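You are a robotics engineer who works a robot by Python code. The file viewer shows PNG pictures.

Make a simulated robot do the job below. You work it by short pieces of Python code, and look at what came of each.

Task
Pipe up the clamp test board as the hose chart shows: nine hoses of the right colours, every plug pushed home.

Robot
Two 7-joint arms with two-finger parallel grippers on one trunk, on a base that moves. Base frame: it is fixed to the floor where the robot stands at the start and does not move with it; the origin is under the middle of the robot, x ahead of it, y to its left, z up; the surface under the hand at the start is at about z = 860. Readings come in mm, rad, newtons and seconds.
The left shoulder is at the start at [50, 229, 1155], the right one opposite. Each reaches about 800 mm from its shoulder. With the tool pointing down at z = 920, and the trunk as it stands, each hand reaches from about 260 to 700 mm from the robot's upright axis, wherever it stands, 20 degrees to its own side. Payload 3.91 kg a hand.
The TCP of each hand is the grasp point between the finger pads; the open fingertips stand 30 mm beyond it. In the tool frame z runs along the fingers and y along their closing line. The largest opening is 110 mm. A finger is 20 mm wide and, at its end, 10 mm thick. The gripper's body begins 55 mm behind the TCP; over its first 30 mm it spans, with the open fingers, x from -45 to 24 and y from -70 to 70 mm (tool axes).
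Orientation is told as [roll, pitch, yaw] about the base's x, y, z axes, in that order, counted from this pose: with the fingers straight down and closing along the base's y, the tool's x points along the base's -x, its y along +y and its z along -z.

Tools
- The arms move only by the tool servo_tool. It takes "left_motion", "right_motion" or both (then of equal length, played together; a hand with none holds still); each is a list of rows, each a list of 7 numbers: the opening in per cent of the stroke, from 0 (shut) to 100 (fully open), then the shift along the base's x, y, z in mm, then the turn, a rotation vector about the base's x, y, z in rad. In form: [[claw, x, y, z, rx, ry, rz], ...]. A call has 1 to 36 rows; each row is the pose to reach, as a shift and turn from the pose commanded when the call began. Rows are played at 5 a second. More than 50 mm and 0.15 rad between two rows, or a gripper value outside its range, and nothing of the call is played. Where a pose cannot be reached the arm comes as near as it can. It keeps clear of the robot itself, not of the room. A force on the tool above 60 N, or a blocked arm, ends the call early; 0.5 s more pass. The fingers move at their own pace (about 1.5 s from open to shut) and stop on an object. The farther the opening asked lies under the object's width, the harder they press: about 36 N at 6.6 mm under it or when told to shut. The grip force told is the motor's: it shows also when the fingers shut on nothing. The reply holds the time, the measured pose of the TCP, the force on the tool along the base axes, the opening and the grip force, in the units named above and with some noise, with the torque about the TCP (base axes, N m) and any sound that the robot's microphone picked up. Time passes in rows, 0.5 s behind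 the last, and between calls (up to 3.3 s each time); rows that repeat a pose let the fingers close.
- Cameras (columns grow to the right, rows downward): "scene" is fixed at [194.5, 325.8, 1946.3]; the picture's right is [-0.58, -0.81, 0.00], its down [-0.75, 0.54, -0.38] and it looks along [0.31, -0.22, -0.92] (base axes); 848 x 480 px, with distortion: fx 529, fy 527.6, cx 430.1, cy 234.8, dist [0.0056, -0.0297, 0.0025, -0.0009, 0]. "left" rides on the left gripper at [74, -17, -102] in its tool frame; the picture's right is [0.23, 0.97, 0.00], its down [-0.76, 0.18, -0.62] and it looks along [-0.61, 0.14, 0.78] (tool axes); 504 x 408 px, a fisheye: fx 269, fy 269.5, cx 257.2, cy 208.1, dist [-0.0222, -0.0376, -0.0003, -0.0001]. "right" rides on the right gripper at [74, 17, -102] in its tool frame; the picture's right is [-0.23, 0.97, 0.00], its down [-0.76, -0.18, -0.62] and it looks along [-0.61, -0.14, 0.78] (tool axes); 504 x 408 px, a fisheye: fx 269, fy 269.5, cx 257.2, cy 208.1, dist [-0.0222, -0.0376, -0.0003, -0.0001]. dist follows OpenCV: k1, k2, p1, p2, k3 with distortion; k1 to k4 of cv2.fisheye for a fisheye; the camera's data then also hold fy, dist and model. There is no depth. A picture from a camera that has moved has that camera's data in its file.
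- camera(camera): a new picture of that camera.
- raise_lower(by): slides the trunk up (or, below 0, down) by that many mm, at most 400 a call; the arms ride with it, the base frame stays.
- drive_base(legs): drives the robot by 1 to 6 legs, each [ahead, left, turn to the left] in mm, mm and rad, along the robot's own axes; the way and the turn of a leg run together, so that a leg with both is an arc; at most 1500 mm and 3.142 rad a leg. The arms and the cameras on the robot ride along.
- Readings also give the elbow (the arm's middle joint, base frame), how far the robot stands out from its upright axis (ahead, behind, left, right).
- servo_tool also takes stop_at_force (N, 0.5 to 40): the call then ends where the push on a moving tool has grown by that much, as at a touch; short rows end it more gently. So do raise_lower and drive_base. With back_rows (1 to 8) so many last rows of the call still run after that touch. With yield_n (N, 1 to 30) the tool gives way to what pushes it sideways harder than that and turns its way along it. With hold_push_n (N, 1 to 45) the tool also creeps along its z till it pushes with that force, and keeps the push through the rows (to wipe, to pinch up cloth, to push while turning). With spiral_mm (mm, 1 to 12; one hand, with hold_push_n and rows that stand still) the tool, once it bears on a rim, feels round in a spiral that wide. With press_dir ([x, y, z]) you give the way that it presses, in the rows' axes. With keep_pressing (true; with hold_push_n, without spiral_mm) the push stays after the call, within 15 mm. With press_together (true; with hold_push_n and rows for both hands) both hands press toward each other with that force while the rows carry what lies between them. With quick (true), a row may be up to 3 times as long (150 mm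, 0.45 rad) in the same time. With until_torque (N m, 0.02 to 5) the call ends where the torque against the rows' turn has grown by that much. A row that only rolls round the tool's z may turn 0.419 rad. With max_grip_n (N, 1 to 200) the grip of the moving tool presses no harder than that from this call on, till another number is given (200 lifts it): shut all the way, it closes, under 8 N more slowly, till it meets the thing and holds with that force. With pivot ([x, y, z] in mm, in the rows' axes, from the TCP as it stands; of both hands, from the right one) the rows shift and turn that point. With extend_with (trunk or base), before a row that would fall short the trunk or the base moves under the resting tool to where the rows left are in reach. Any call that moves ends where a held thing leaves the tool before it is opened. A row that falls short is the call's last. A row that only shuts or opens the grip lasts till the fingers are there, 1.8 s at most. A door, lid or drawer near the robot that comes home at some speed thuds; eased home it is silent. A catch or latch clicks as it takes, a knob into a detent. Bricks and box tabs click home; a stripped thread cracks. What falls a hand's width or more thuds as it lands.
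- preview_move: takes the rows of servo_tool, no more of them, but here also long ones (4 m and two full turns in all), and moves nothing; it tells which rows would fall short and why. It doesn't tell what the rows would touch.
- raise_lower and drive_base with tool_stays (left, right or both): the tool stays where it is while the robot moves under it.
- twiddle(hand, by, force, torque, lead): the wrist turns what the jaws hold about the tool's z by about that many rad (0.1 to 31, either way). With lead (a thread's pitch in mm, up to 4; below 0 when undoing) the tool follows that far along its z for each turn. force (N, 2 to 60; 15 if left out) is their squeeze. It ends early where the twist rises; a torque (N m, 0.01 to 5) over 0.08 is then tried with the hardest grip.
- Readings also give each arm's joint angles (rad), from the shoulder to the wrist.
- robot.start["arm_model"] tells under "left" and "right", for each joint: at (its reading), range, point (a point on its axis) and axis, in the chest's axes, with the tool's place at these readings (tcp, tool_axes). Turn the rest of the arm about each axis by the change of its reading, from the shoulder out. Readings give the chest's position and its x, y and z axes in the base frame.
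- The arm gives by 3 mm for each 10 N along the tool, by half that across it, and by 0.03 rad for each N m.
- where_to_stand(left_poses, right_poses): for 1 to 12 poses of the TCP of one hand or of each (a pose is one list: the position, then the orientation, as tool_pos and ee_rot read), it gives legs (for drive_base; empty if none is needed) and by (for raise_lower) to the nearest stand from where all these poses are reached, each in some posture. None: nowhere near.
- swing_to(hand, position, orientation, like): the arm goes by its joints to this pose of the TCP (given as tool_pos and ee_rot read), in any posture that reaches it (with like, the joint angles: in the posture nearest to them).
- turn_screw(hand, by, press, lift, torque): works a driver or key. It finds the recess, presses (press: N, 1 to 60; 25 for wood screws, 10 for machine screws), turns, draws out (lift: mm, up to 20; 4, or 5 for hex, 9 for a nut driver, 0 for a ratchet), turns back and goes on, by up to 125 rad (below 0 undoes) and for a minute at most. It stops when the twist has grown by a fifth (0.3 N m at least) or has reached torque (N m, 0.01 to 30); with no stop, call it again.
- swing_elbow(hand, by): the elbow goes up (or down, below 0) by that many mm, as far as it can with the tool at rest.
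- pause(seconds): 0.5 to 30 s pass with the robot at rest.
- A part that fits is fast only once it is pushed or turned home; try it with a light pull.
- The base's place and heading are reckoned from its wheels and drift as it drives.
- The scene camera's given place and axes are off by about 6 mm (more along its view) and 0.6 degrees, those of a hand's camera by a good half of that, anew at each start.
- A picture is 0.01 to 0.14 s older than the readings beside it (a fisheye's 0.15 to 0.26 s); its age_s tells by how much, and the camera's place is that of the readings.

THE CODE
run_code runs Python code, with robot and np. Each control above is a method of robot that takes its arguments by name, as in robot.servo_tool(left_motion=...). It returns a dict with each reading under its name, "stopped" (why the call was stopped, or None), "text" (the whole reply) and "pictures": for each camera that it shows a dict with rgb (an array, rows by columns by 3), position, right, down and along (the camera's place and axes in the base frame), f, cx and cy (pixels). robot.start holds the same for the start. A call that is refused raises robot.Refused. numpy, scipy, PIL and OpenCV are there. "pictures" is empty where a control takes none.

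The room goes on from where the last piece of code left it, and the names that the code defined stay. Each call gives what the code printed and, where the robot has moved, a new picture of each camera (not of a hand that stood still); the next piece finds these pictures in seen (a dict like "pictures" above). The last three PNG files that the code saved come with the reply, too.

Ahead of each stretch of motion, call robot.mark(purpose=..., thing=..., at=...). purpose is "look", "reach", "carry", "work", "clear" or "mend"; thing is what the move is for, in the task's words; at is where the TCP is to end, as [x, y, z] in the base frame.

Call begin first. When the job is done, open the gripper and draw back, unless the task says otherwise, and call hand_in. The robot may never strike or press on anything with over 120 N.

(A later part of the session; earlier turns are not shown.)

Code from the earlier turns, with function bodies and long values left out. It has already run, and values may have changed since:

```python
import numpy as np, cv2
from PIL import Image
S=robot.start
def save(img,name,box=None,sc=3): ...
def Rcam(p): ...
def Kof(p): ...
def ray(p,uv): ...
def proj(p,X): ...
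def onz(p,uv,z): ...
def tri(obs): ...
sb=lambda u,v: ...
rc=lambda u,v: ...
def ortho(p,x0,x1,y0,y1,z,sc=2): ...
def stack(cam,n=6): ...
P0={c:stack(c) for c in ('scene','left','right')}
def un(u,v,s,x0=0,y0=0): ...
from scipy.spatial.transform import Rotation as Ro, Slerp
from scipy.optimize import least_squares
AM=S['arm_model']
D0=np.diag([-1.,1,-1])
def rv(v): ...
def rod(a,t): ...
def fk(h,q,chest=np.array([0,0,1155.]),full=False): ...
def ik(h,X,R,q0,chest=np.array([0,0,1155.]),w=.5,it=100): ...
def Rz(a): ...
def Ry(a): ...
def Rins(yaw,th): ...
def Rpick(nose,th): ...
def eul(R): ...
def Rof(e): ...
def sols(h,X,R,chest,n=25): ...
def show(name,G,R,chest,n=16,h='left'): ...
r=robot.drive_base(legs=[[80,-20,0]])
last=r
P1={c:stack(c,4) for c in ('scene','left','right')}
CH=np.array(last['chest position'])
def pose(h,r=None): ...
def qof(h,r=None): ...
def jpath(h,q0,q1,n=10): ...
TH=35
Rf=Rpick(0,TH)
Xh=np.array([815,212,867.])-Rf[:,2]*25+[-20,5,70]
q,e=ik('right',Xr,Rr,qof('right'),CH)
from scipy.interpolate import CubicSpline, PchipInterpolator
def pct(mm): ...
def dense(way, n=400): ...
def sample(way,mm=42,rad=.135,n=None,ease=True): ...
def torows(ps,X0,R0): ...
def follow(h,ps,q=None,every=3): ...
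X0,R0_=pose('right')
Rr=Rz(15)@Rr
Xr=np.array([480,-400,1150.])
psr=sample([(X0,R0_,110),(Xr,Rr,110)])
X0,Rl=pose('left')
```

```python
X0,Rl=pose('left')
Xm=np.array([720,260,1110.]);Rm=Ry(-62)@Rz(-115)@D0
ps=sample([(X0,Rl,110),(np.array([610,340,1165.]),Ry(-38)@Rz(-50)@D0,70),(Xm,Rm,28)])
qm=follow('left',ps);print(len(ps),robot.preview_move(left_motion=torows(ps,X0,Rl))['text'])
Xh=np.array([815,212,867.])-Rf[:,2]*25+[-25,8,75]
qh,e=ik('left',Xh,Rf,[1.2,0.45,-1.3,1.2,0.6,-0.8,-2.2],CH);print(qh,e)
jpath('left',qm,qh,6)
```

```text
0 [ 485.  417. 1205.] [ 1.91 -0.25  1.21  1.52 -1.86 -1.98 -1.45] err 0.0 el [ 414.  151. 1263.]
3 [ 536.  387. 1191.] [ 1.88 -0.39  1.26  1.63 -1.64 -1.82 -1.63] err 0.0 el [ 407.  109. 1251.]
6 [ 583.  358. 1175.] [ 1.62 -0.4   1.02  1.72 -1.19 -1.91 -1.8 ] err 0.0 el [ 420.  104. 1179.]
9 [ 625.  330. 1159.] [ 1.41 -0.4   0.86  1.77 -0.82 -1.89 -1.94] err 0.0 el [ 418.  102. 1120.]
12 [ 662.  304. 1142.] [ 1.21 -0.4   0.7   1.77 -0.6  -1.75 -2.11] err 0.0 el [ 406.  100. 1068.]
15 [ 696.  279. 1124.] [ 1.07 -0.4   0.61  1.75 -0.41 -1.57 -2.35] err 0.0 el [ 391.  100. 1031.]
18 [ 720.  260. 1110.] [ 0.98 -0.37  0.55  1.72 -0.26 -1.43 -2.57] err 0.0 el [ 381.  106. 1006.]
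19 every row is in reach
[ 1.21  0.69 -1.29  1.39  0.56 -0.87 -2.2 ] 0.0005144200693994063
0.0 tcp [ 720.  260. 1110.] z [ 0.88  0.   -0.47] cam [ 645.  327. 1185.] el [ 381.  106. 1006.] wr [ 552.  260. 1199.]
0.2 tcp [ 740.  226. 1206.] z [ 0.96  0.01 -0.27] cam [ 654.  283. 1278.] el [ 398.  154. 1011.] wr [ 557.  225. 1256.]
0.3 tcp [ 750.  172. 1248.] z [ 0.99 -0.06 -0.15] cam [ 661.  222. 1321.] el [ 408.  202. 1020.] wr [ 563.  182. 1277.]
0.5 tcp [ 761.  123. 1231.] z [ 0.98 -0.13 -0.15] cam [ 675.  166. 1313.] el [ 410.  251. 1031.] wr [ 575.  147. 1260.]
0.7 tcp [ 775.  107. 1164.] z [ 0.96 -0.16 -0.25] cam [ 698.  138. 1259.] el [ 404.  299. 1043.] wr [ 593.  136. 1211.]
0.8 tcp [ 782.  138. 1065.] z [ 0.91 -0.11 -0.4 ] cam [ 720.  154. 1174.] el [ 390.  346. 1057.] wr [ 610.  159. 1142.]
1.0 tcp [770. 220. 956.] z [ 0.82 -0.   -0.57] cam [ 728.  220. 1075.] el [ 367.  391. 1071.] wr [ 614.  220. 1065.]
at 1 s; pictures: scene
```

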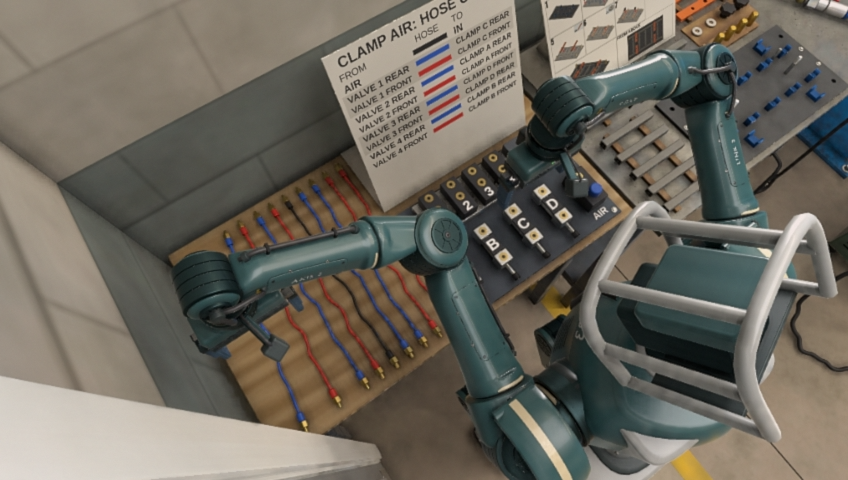

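```python
def circle(h,X,R,ch=None,n=30):
    ch=CH if ch is None else np.array(ch,float)
    o=[a for a in sols(h,X,R,ch,n) if a[0]<1 and a[1][5]<0 and a[1][2]<0.3]
    return o
def pillar(q,ch=None):
    pts=fk('left',q,CH if ch is None else np.array(ch,float),True)[2]
    P=np.r_[np.linspace(pts[1],pts[3],12),np.linspace(pts[3],pts[5],12)]
    return np.min(np.hypot(np.maximum(P[:,0]-325,0),np.maximum(457-P[:,1],0)))
def scan(name,G,R,q0,ch=None):
    ch=CH if ch is None else np.array(ch,float)
    X=np.array(G)-R[:,2]*25;print(name,G)
    lo,hi=np.array(AM['left']['range']).T
    for q3 in (-0.6,-1.0,-1.4,-1.8,-2.2,-2.5):
        def f(x):
            p,r=fk('left',x,ch);return np.r_[p-X,200*Ro.from_matrix(r@R.T).as_rotvec(),100*(x[2]-q3)]
        s=least_squares(f,np.array(q0,float),bounds=(lo,hi),max_nfev=60)
        if np.linalg.norm(s.fun)<2: print('    ',s.x,'el',fk('left',s.x,ch,True)[2][3].round(),'pillar %.0f'%pillar(s.x,ch))
for th in (45,55):
    scan('near th%d'%th,[395,212,867],Rpick(180,th),[1.45,0.7,-1.9,1.6,1.9,-1.7,0.9])
scan('near 140',[395,140,867],Rpick(180,55),[1.45,0.7,-1.9,1.6,1.9,-1.7,0.9])
scan('near head150',[430,260,867],Rpick(150,55),[1.45,0.7,-1.9,1.6,1.9,-1.7,0.9])
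scan('near head120',[470,250,867],Rpick(120,55),[1.45,0.7,-1.9,1.6,1.9,-1.7,0.9])
scan('V1R',[621,23,930],Rins(-20,35),[1.3,0.5,-1.4,1.8,.7,-1.3,1])
scan('CF',[425,-119,910],Rins(-40,55),[1.3,0.2,-1.4,1.8,.7,-1.3,1])
scan('AF',[425,54,910],Rins(-30,55),[1.3,0.2,-1.4,1.8,.7,-1.3,1])
scan('AF',[425,54,910],Rins(-70,50),[1.3,0.2,-1.4,1.8,.7,-1.3,1])
```

```text
near th45 [395, 212, 867]
     [ 1.13  0.81 -1.4   1.67  1.87 -1.96  0.93] el [ 336.  421. 1062.] pillar 37
     [ 1.42  0.81 -1.8   1.67  2.03 -1.77  0.85] el [ 354.  420. 1117.] pillar 46
     [ 1.7   0.72 -2.2   1.67  2.21 -1.58  0.73] el [ 372.  401. 1175.] pillar 73
     [ 1.88  0.57 -2.5   1.67  2.41 -1.42  0.59] el [ 388.  368. 1221.] pillar 109
near th55 [395, 212, 867]
     [ 1.16  0.89 -1.4   1.82  1.78 -1.85  0.97] el [ 323.  438. 1074.] pillar 19
     [ 1.47  0.89 -1.8   1.82  1.92 -1.66  0.92] el [ 338.  437. 1129.] pillar 24
     [ 1.77  0.79 -2.2   1.82  2.09 -1.45  0.82] el [ 355.  419. 1188.] pillar 49
     [ 1.96  0.65 -2.5   1.82  2.28 -1.28  0.69] el [ 370.  387. 1238.] pillar 84
near 140 [395, 140, 867]
     [ 1.16  0.7  -1.4   1.8   1.79 -1.82  1.14] el [ 359.  394. 1058.] pillar 71
     [ 1.47  0.69 -1.8   1.8   1.97 -1.59  1.06] el [ 378.  393. 1125.] pillar 83
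     [ 1.77  0.58 -2.2   1.8   2.19 -1.35  0.93] el [ 393.  367. 1196.] pillar 113
     [ 1.97  0.41 -2.5   1.8   2.45 -1.17  0.75] el [ 401.  322. 1252.] pillar 154
near head150 [430, 260, 867]
     [ 1.48  0.81 -1.8   1.74  1.7  -1.85  0.43] el [ 354.  421. 1129.] pillar 46
     [ 1.76  0.72 -2.2   1.74  1.89 -1.62  0.38] el [ 370.  401. 1190.] pillar 72
     [ 1.95  0.57 -2.5   1.74  2.07 -1.42  0.29] el [ 383.  366. 1240.] pillar 108
near head120 [470, 250, 867]
     [ 1.47  0.68 -1.8   1.74  1.47 -1.91  0.04] el [ 380.  389. 1126.] pillar 87
     [ 1.77  0.57 -2.2   1.74  1.69 -1.64  0.04] el [ 395.  364. 1196.] pillar 117
     [ 1.96  0.4  -2.5   1.74  1.89 -1.4  -0.01] el [ 403.  320. 1249.] pillar 156
V1R [621, 23, 930]
     [ 0.69  0.13 -0.6   1.82  0.33 -1.71  0.38] el [337. 238. 926.] pillar 220
     [ 0.98  0.4  -1.    1.82  0.65 -1.52  0.73] el [ 376.  315. 1000.] pillar 151
     [ 1.3   0.52 -1.4   1.82  0.86 -1.3   0.97] el [ 399.  345. 1084.] pillar 133
     [ 1.63  0.51 -1.8   1.82  1.01 -1.06  1.16] el [ 409.  343. 1168.] pillar 139
     [ 1.95  0.37 -2.2   1.82  1.13 -0.77  1.36] el [ 406.  308. 1254.] pillar 168
     [ 2.17  0.17 -2.5   1.82  1.19 -0.49  1.57] el [ 392.  249. 1316.] pillar 216
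CF [425, -119, 910]
     [ 0.14  0.05 -1.    2.26 -0.16 -1.39  0.32] el [184. 207. 849.] pillar 248
     [ 0.7   0.27 -1.4   2.26  0.02 -1.43  0.94] el [328. 272. 925.] pillar 185
     [ 1.23  0.25 -1.8   2.26  0.16 -1.39  1.46] el [ 414.  268. 1048.] pillar 203
     [ 1.8  -0.02 -2.2   2.26  0.28 -1.24  2.11] el [ 433.  188. 1214.] pillar 248
AF [425, 54, 910]
AF [425, 54, 910]
     [ 0.3   0.91 -0.6   2.38  1.15 -1.02 -0.23] el [203. 446. 968.] pillar 11
     [ 0.63  1.09 -1.    2.38  1.16 -0.78 -0.09] el [ 232.  476. 1033.] pillar 0
     [ 1.    1.15 -1.4   2.38  1.14 -0.62  0.02] el [ 252.  484. 1079.] pillar 0
     [ 1.36  1.14 -1.8   2.38  1.09 -0.48  0.15] el [ 270.  484. 1120.] pillar 0
     [ 1.72  1.07 -2.2   2.38  0.92 -0.33  0.39] el [ 292.  474. 1168.] pillar 0
     [ 1.98  0.93 -2.5   2.38  0.41 -0.2   0.99] el [ 313.  452. 1217.] pillar 5
at 1 s; pictures: none, as the robot has not moved
```

```python
CMD={h:pose(h) for h in ('left','right')}
OPEN={'left':110,'right':110}
def brief(r,hs=('left','right')):
    print('t',r['clock'],'stopped:',r['stopped'])
    for h in hs:
        print(h,np.array(r[h+'_tool_pos']),'F',r[h+'_ft_force'],'T',r[h+'_ft_torque'],'w',r[h+'_gripper_width'],'g',r[h+'_grip_force'],'q',np.array(r[h+'_joint angles']),'el',np.round(r[h+'_elbow']))
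    known=('clock','left_','right_','trunk travel','robot x','stands out','chest')
    for l in r['text'].split('\n'):
        if not l.startswith(known): print('  >>',l)
def play(left=None,right=None,quiet=False,**kw):
    global last,CH
    d={h:p for h,p in (('left',left),('right',right)) if p}
    n=max(len(p) for p in d.values())
    d={h:p+[p[-1]]*(n-len(p)) for h,p in d.items()}
    for i in range(0,n,36):
        r=robot.servo_tool(**{h+'_motion':torows(p[i:i+36],*CMD[h]) for h,p in d.items()},**kw)
        last=r;CH=np.array(r['chest position'])
        for h,p in d.items():
            X,R,o=p[min(i+35,n-1)];OPEN[h]=o
            CMD[h]=pose(h) if r['stopped'] else (np.array(X),R)
        if r['stopped']: break
    if not quiet: brief(r,tuple(d))
    return r
def here(h): return (CMD[h][0],CMD[h][1],OPEN[h])
psl=sample([here('left'),(np.array([610,340,1165.]),Ry(-38)@Rz(-50)@D0,70),(Xm,Rm,28)])
Rr=Rz(10)@rv([np.radians(30),0,0])@D0;Xr=np.array([450,-390,1150.])
psr=sample([here('right'),(Xr,Rr,110)],n=len(psl))
pv=robot.preview_move(left_motion=torows(psl,*CMD['left']),right_motion=torows(psr,*CMD['right']))['text'];print(pv)
if 'every row' in pv:
    robot.mark(purpose='reach',thing='blue hose',at=[720,320,1110])
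    play(psl,psr)
    last=robot.drive_base(legs=[[0,60,0]]);CH=np.array(last['chest position']);print(last['text'])
    CMD={h:pose(h) for h in ('left','right')}
```

```text
every row is in reach
t 5.8 stopped: None
left [ 720.8  259.7 1110.7] F [0.1, 0.1, 0.2] T [0.01, 0.01, 0.05] w 27.4 g 0.1 q [ 0.88 -0.17  0.32  1.72 -0.1  -1.47 -2.35] el [375. 160. 974.]
right [ 449.9 -389.8 1151.4] F [0.0, 0.5, 0.8] T [0.02, -0.03, 0.01] w 109.9 g 0.1 q [ 1.81  1.36 -1.32  1.66 -0.93  1.91 -2.77] el [ 208. -548. 1181.]
  >> left joints allow a turn about the tool's z of: [1.92, -0.698]
  >> right joints allow a turn about the tool's z of: [5.76, -0.175]
clock: 7.3
left_tool_pos: [719.6, 318.0, 1110.1]
left_ee_rot: [1.045, 0.382, -1.782]
left_ft_force: [0.5, 1.0, -0.3]
left_ft_torque: [-0.02, 0.0, -0.03]
left_gripper_width: 27.4
left_grip_force: 0.0
left_joint angles: [0.88, -0.175, 0.319, 1.726, -0.099, -1.477, -2.346]
left_elbow: [376.9, 218.8, 970.6]
right_tool_pos: [451.1, -332.7, 1151.6]
right_ee_rot: [0.525, -0.003, 0.176]
right_ft_force: [0.0, 0.6, 1.0]
right_ft_torque: [0.01, 0.01, 0.02]
right_gripper_width: 109.9
right_grip_force: 0.0
right_joint angles: [1.806, 1.368, -1.323, 1.658, -0.922, 1.904, -2.777]
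right_elbow: [206.6, -489.9, 1179.7]
trunk travel left (down, up): [-374.0, 129.0]
robot x, y, heading: [80.7, 42.0, 0.0]
stands out: [678.0, 295.0, 377.0, 585.0]
chest position: [80.0, 39.6, 1154.4]
chest axes: [[1.0, 0.0005, 0.0], [-0.0005, 1.0, -0.0002], [0.0, 0.0002, 1.0]]
at 7 s; pictures: scene, right, left
```

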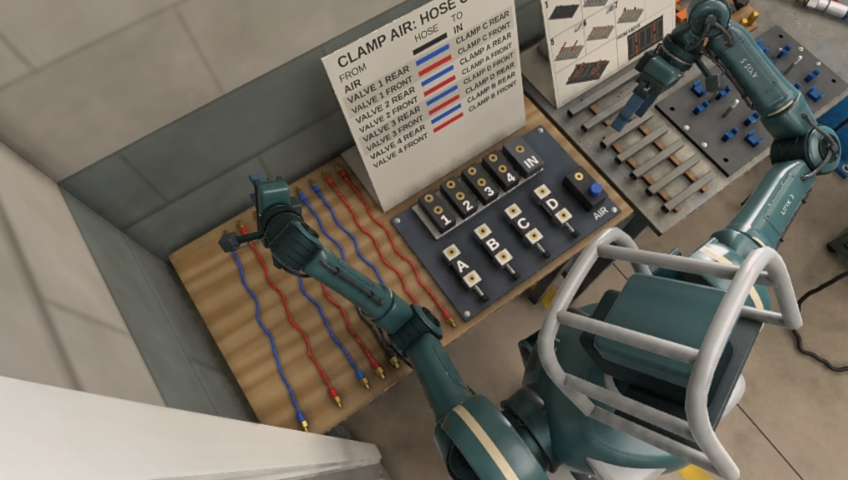

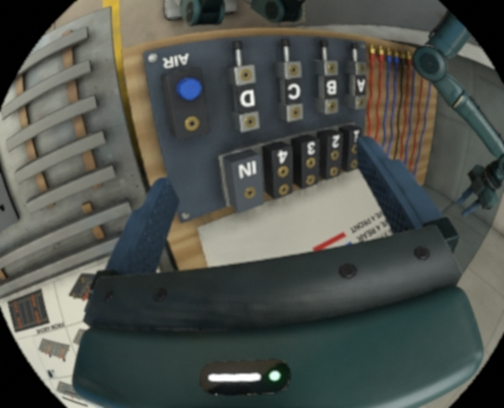

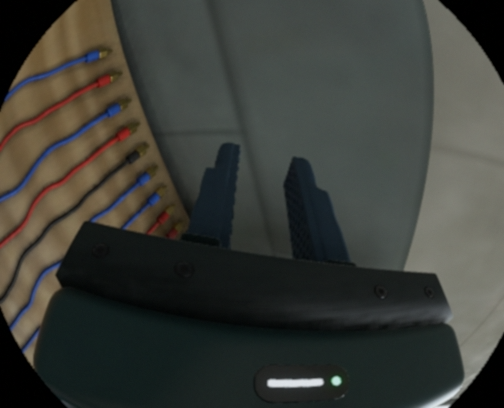

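```python
P2={c:stack(c,6) for c in ('scene','left','right')}
Image.fromarray(ortho(P2['scene'],340,660,-340,130,900,3)).save('a.png')
Image.fromarray(ortho(P2['scene'],740,860,110,460,867,4)).save('b.png')
Image.fromarray(ortho(P1['scene'],335,455,110,520,867,3.5)).save('c.png')
Xh=np.array([814,212,867.])-Rf[:,2]*25+[-15,6,60]
ps=sample([here('left'),(np.array([750,245,1030.]),Ry(-57)@Rz(-170)@D0,26),(Xh,Rf,26)])
follow('left',ps,every=2);print(robot.preview_move(left_motion=torows(ps,*CMD['left']))['text'])
```

```text
0 [ 720.  313. 1109.] [ 0.87 -0.16  0.29  1.73 -0.09 -1.48 -2.39] err 0.0 el [377. 224. 971.]
2 [ 724.  295. 1099.] [ 0.84 -0.12  0.2   1.71 -0.06 -1.48 -2.55] err 0.0 el [373. 236. 964.]
4 [ 733.  275. 1077.] [ 0.81 -0.07  0.1   1.66 -0.04 -1.44 -2.7 ] err 0.0 el [367. 248. 955.]
6 [ 744.  255. 1046.] [ 0.77 -0.03 -0.01  1.6  -0.03 -1.37 -2.84] err 0.0 el [361. 259. 946.]
8 [763. 231. 991.] [ 0.73 -0.01 -0.1   1.47 -0.04 -1.23 -2.95] err 0.0 el [353. 263. 938.]
10 [779. 218. 941.] [ 0.72 -0.01 -0.15  1.32 -0.05 -1.08 -2.97] err 0.0 el [349. 262. 934.]
every row is in reach
at 7 s; pictures: scene, a.png, b.png, c.png
```

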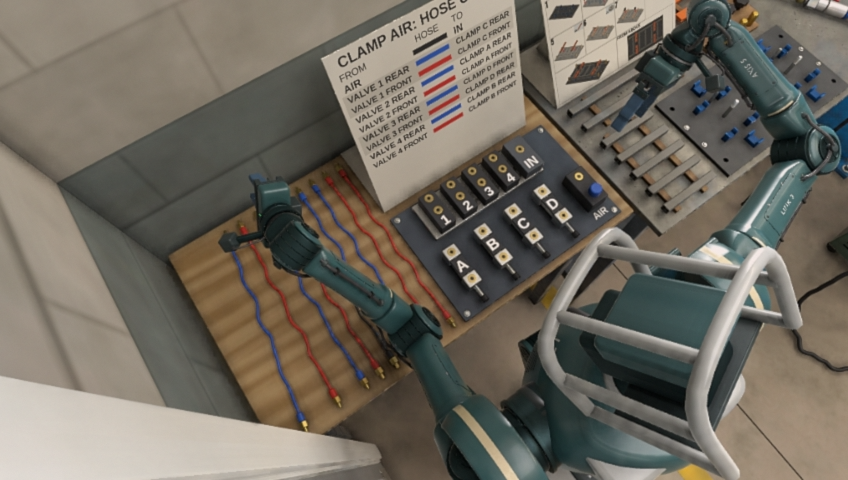

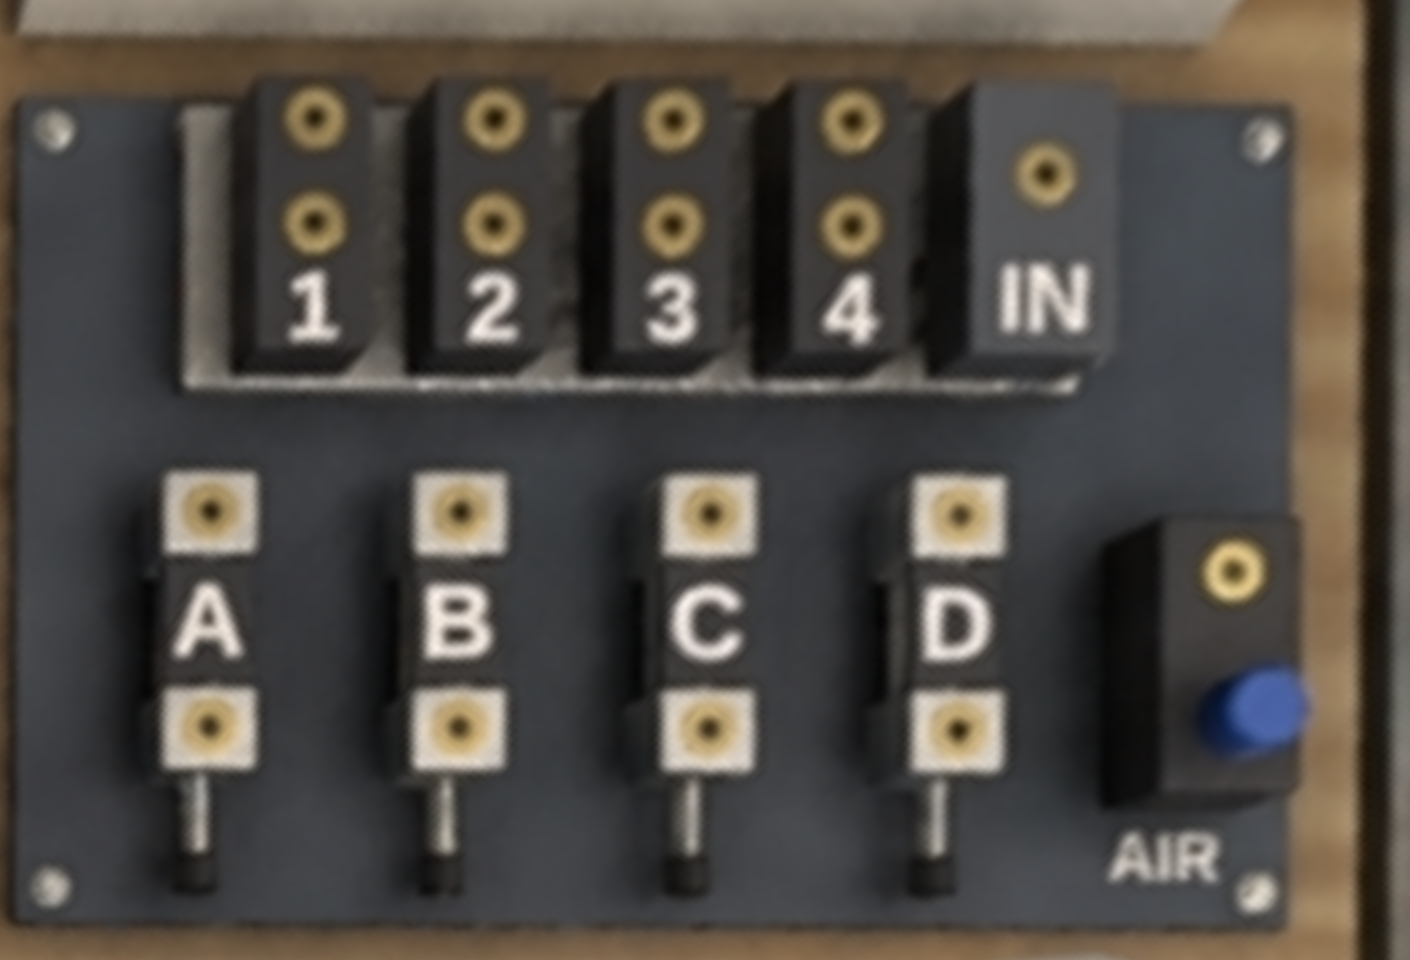

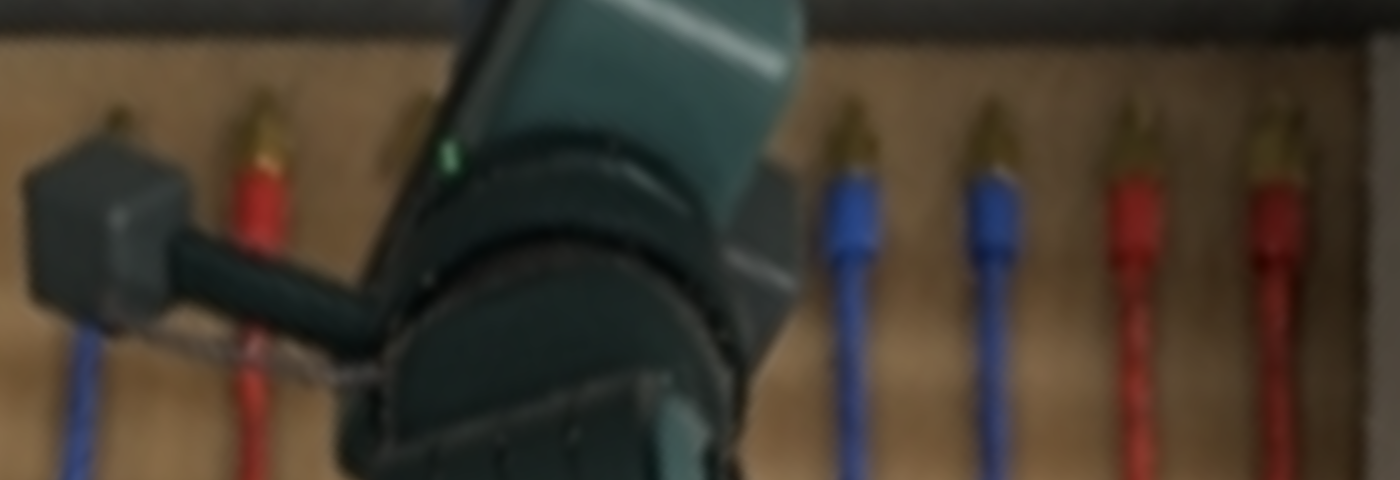

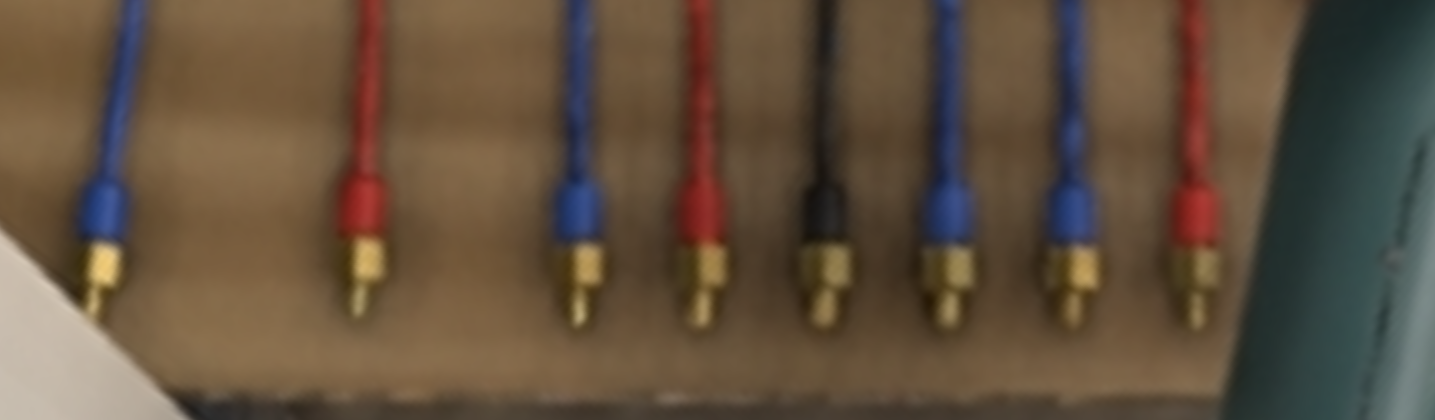

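```python
robot.mark(purpose='reach',thing='blue hose, far plug',at=list(map(float,Xh)))
play(ps)
print(np.round(Ro.from_matrix(pose('left')[1]@Rf.T).as_rotvec(),3))
H1=stack('left',5);save(H1['rgb'],'a.png',(100,0,420,280),4)
```

```text
t 10.1 stopped: None
left [780.2 218.4 939.8] F [1.0, 0.9, 0.1] T [0.0, 0.0, -0.02] w 26.1 g 0.1 q [ 0.8   0.21 -0.48  1.31  0.12 -1.07 -2.69] el [363. 324. 958.]
  >> left joints allow a turn about the tool's z of: [1.745, -2.269]
[0.01 0.   0.01]
at 10 s; pictures: scene, left, a.png
```

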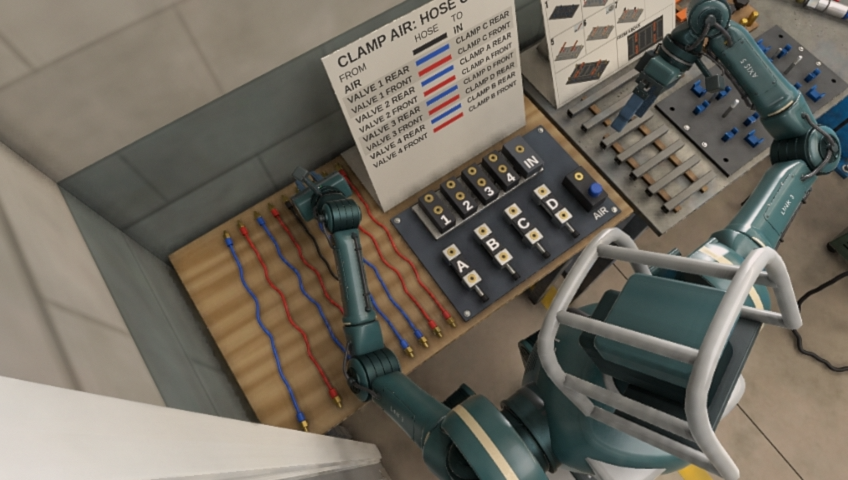

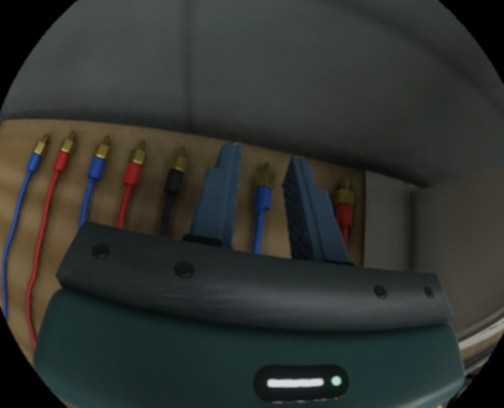

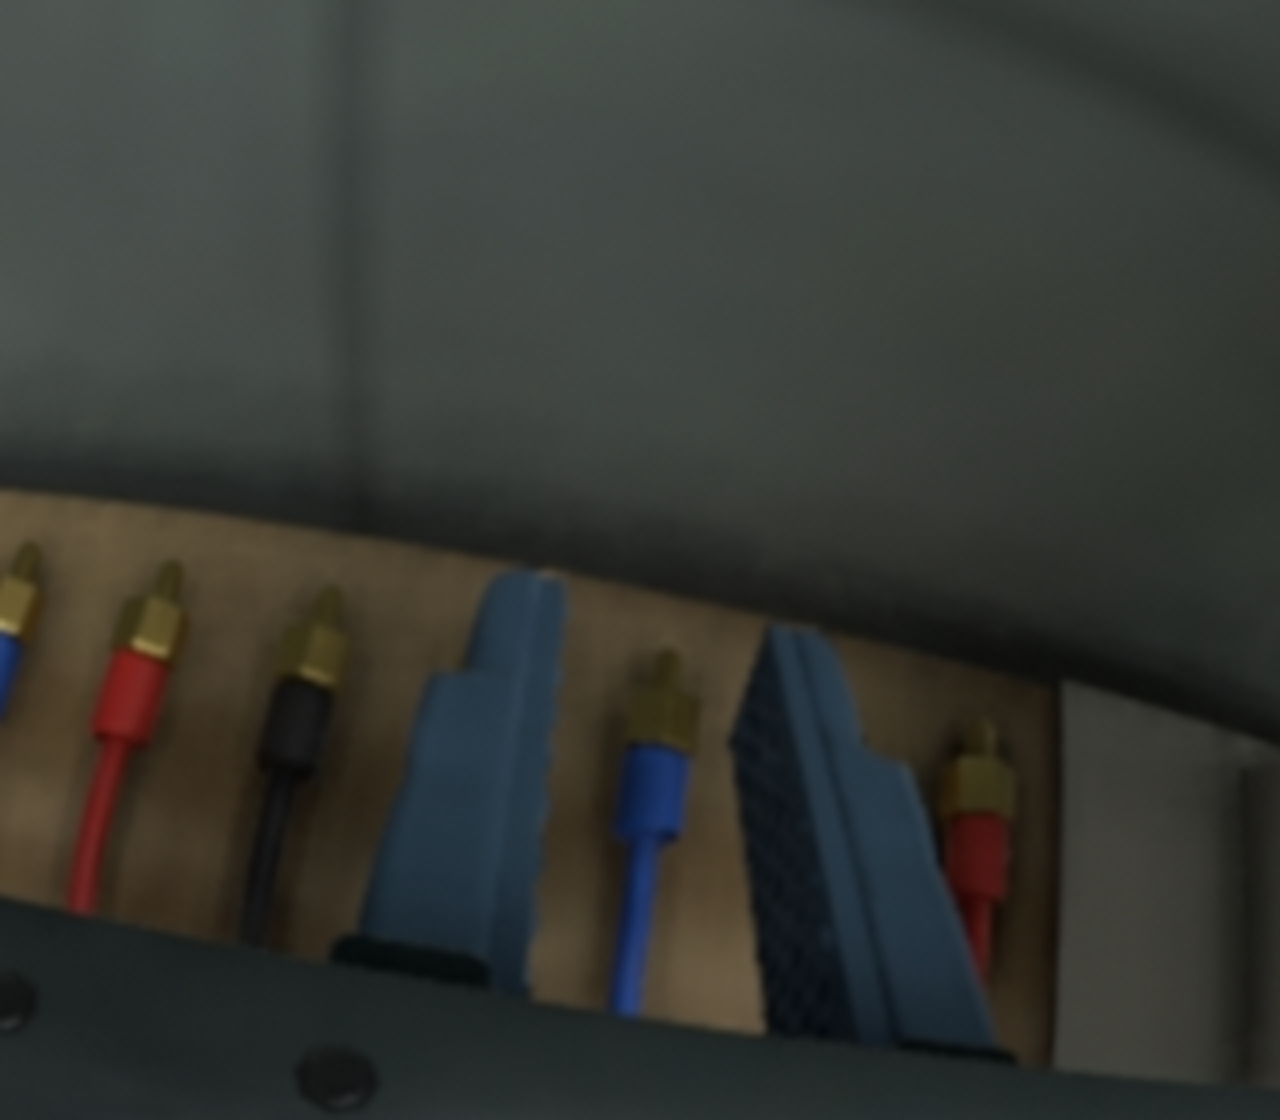

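```python
def toolcam(p,X,R):
    q=dict(p);q['position']=R.T@(p['position']-X)
    for k in ('right','down','along'): q[k]=R.T@p[k]
    return q
TC={h:toolcam(P0[h],*pose(h,S)) for h in ('left','right')}
for h in TC: print(h,TC[h]['position'],[np.round(TC[h][k],4).tolist() for k in ('right','down','along')])
t2=toolcam(H1,*pose('left'));print(t2['position'],[np.round(t2[k],4).tolist() for k in ('right','down','along')])
def mark(img,pts,box,s,name,col=(0,255,0),gam=1.0):
    im=img[box[1]:box[3],box[0]:box[2]]
    im=cv2.resize(im,None,fx=s,fy=s,interpolation=cv2.INTER_CUBIC)
    if gam!=1: im=(255*(im/255.)**gam).astype(np.uint8)
    im=np.ascontiguousarray(im)
    for u,v in np.atleast_2d(pts):
        if np.isfinite(u+v): cv2.drawMarker(im,(int(round((u-box[0]+.5)*s-.5)),int(round((v-box[1]+.5)*s-.5))),col,cv2.MARKER_CROSS,9,1)
    if name: Image.fromarray(im).save(name)
    return im
def corners(w): return [[x,y*w/2,30] for y in (-1,1) for x in (10,-10)]
mark(P0['left']['rgb'],proj(TC['left'],corners(110)),(120,110,400,230),5,'a.png',gam=.7)
mark(H1['rgb'],proj(TC['left'],corners(26.1)),(200,130,340,250),10,'b.png',gam=.7)
mark(P2['right']['rgb'],proj(TC['right'],corners(110)),(120,110,400,230),5,'c.png',gam=.7)
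pp=[un(*a,4,100,0) for a in [(668,650),(660,748),(648,838),(985,722),(977,815),(974,900),(330,588),(300,684),(285,774),(171,562),(140,655),(120,741),(622,775),(690,785),(625,715),(699,722)]]
print(onz(H1,pp,867))
```

```text
left [  74.08  -18.87 -101.3 ] [[0.2264, 0.9741, 0.0012], [-0.7614, 0.1778, -0.6233], [-0.6074, 0.1403, 0.7819]]
right [  72.81   19.03 -101.98] [[-0.2281, 0.9736, -0.0005], [-0.7628, -0.1791, -0.6214], [-0.605, -0.1415, 0.7835]]
[  74.72  -15.76 -102.64] [[0.2286, 0.9735, -0.0006], [-0.7626, 0.1787, -0.6217], [-0.6052, 0.1427, 0.7831]]
[[838.89 203.25 867.  ]
 [817.43 202.14 867.  ]
 [798.9  202.05 867.  ]
 [839.34 131.18 867.  ]
 [817.35 132.66 867.  ]
 [798.74 132.52 867.  ]
 [838.24 273.12 867.  ]
 [816.53 273.72 867.  ]
 [798.08 272.13 867.  ]
 [838.38 308.38 867.  ]
 [816.77 308.19 867.  ]
 [798.44 306.81 867.  ]
 [810.39 208.76 867.  ]
 [811.07 195.28 867.  ]
 [822.84 209.93 867.  ]
 [824.57 195.07 867.  ]]
at 10 s; pictures: a.png, b.png, c.png
```

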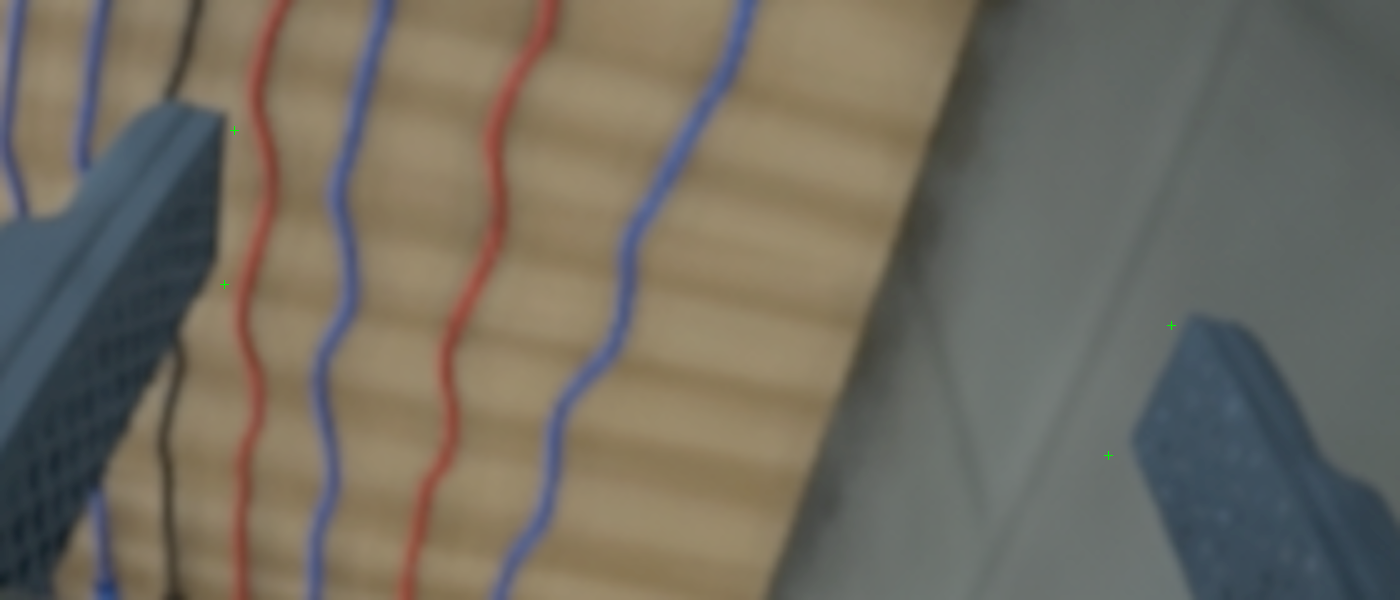

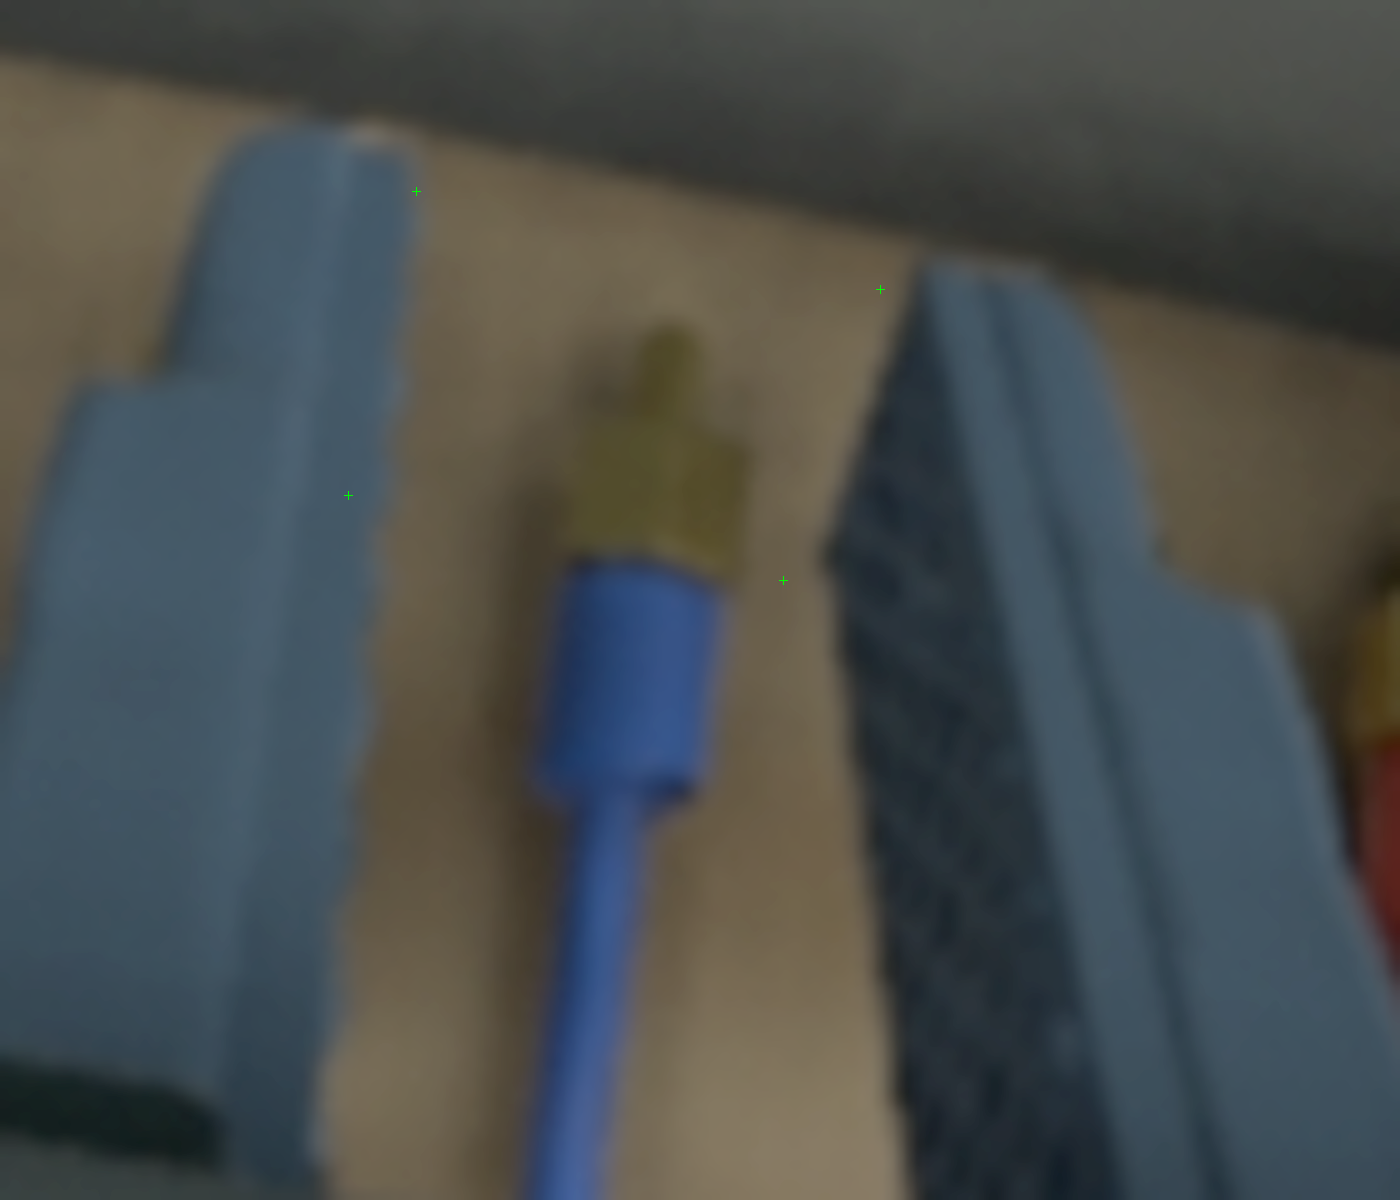

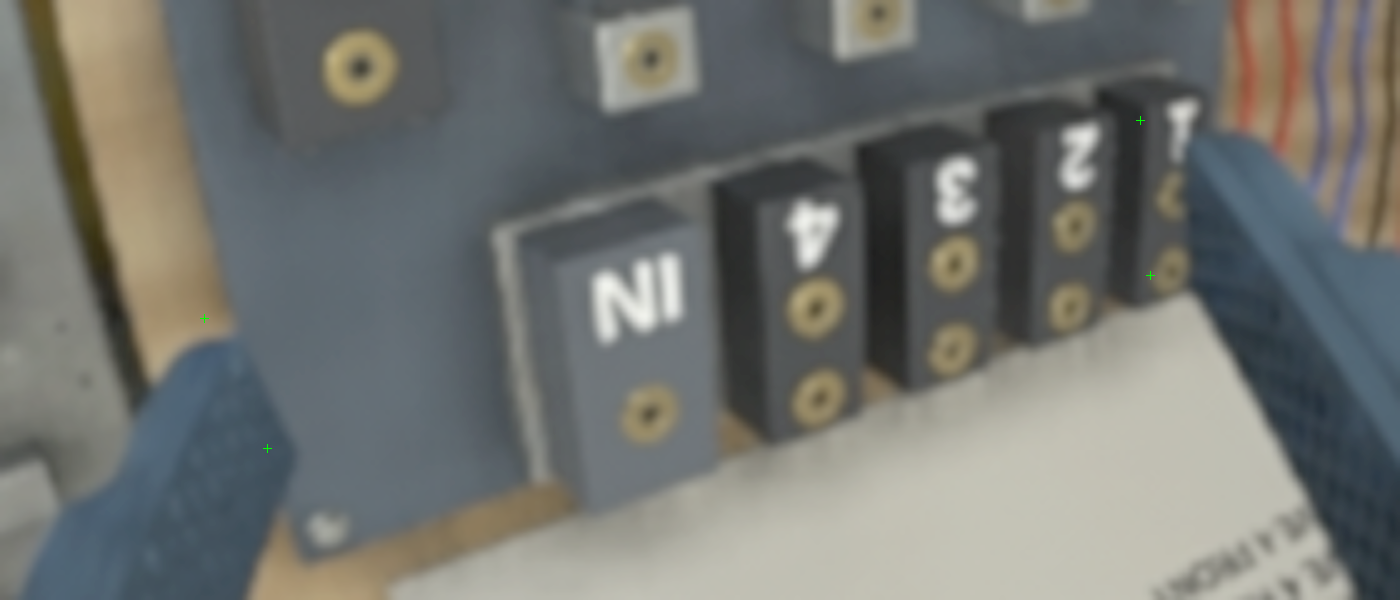

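```python
for i in range(6):
    r=robot.camera(camera='left');p=r['pictures']['left']
    print(r.get('clock'),r.get('left_tool_pos'),r.get('left_ee_rot'),p['position'],np.round(p['along']*1000,1),r.get('left_joint angles'),r.get('chest position'),p['rgb'].astype(float).mean().round(3))
print(r['text']);print(last['left_tool_pos'],last['left_ee_rot'],last['pictures'].keys())
for c in last['pictures']: print(c,last['pictures'][c]['position'],last['pictures'][c]['age_s'])
print(seen['left']['position'],seen['left']['age_s'],CMD['left'][0])
print(np.abs(robot.camera(camera='left')['pictures']['left']['rgb'].astype(int)-p['rgb']).mean())
```

```text
None None None [ 739.   233.3 1060. ] [ 294.3 -136.1 -945.9] None None 50.271
None None None [ 739.   233.3 1060. ] [ 294.3 -136.1 -945.9] None None 53.806
None None None [ 739.   233.3 1060. ] [ 294.3 -136.1 -945.9] None None 54.866
None None None [ 739.   233.3 1060. ] [ 294.3 -136.1 -945.9] None None 54.65
None None None [ 739.   233.3 1060. ] [ 294.3 -136.1 -945.9] None None 55.238
None None None [ 739.   233.3 1060. ] [ 294.3 -136.1 -945.9] None None 58.99
taken
[780.2, 218.4, 939.8] [-0.009, 0.959, 3.14] dict_keys([])
[ 739.   233.3 1060. ] 0.185 [778.52 218.   941.34]
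8.131114482830169
at 10 s; pictures: none, as the robot has not moved
```

```python
def nomcam(h):
    s=-1 if h=='left' else 1
    p=dict(P0[h]);pos=np.array([74,17.*s,-102]);u=np.array([74,17.*s,0]);u/=np.linalg.norm(u)
    al=np.array([0,0,.7823])-u*np.sqrt(1-.7823**2);rt=np.cross([0,0,1],u)
    p.update(position=pos,along=al,right=rt,down=np.cross(al,rt));p.pop('rgb');return p
NC={h:nomcam(h) for h in ('left','right')}
def toolpose(p,h):
    R=Rcam(p)@Rcam(NC[h]).T;U,_,V=np.linalg.svd(R);R=U@V
    return p['position']-R@NC[h]['position'],R
def adj(p,m,w=None):
    # m: mount error in the camera's axes; w: error in base axes
    U,_,V=np.linalg.svd(Rcam(p));R=U@V;q=dict(p);pos=p['position']+R@m[:3];R=R@rv(m[3:])
    if w is not None: pos=pos+w[:3];R=rv(w[3:])@R
    q['position']=pos;q['right'],q['down'],q['along']=R.T;return q
PORT={}
for i,n in enumerate('1234'): PORT[n+'R']=np.array([620.5,25-60*i,903.]);PORT[n+'F']=np.array([585.5,25-60*i,903.])
for i,n in enumerate('ABCD'): PORT[n+'R']=np.array([489,60-83.3*i,897.]);PORT[n+'F']=np.array([417.5,60-83.3*i,897.])
PORT['IN']=np.array([602,-219,903.]);PORT['AIR']=np.array([467,-276,915.])
def patch(p,C,half=16,sc=4):
    g=np.arange(-half*sc,half*sc+1)/sc;X,Y=np.meshgrid(C[0]-g,C[1]-g,indexing='ij')
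    uv=proj(p,np.c_[X.ravel(),Y.ravel(),np.full(X.size,C[2])]).reshape(*X.shape,2).astype(np.float32)
    return cv2.remap(p['rgb'],uv[...,0],uv[...,1],cv2.INTER_CUBIC)
def findport(p,C,search=10,sc=4):
    im=patch(p,C,12+search,sc).astype(np.float32)
    yel=(im[...,0]+im[...,1])/2-im[...,2]
    g=np.arange(-12*sc,12*sc+1)/sc;r=np.hypot(*np.meshgrid(g,g))
    t=cv2.GaussianBlur(((r>3.5)&(r<10)).astype(np.float32),(0,0),1.0*sc)
    m=cv2.matchTemplate(yel,t,cv2.TM_CCOEFF_NORMED);i,j=np.unravel_index(m.argmax(),m.shape)
    X=C-np.array([i/sc-search,j/sc-search,0]);return X,float(m.max())
PICS=[('scene',P2['scene'],None),('scene',P0['scene'],None),('right',P0['right'],0),('right',P1['right'],1),('right',P2['right'],2),('left',P0['left'],0),('left',P1['left'],1)]
OBS=[];tiles=[]
for k,(h,p,ep) in enumerate(PICS):
    row=[]
    for n,C in PORT.items():
        X,s=findport(p,C,12);ok=s>.72 and np.linalg.norm(X-C)<11.9
        if ok: OBS.append((k,n,proj(p,X)))
        t=patch(p,X,14,3).copy();cv2.drawMarker(t,(42,42),(0,255,0) if ok else (255,0,0),0,7,1);row.append(t)
    tiles.append(np.hstack(row))
Image.fromarray(np.vstack(tiles)).save('a.png');print(len(OBS))
```

```text
72
at 10 s; pictures: a.png
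```

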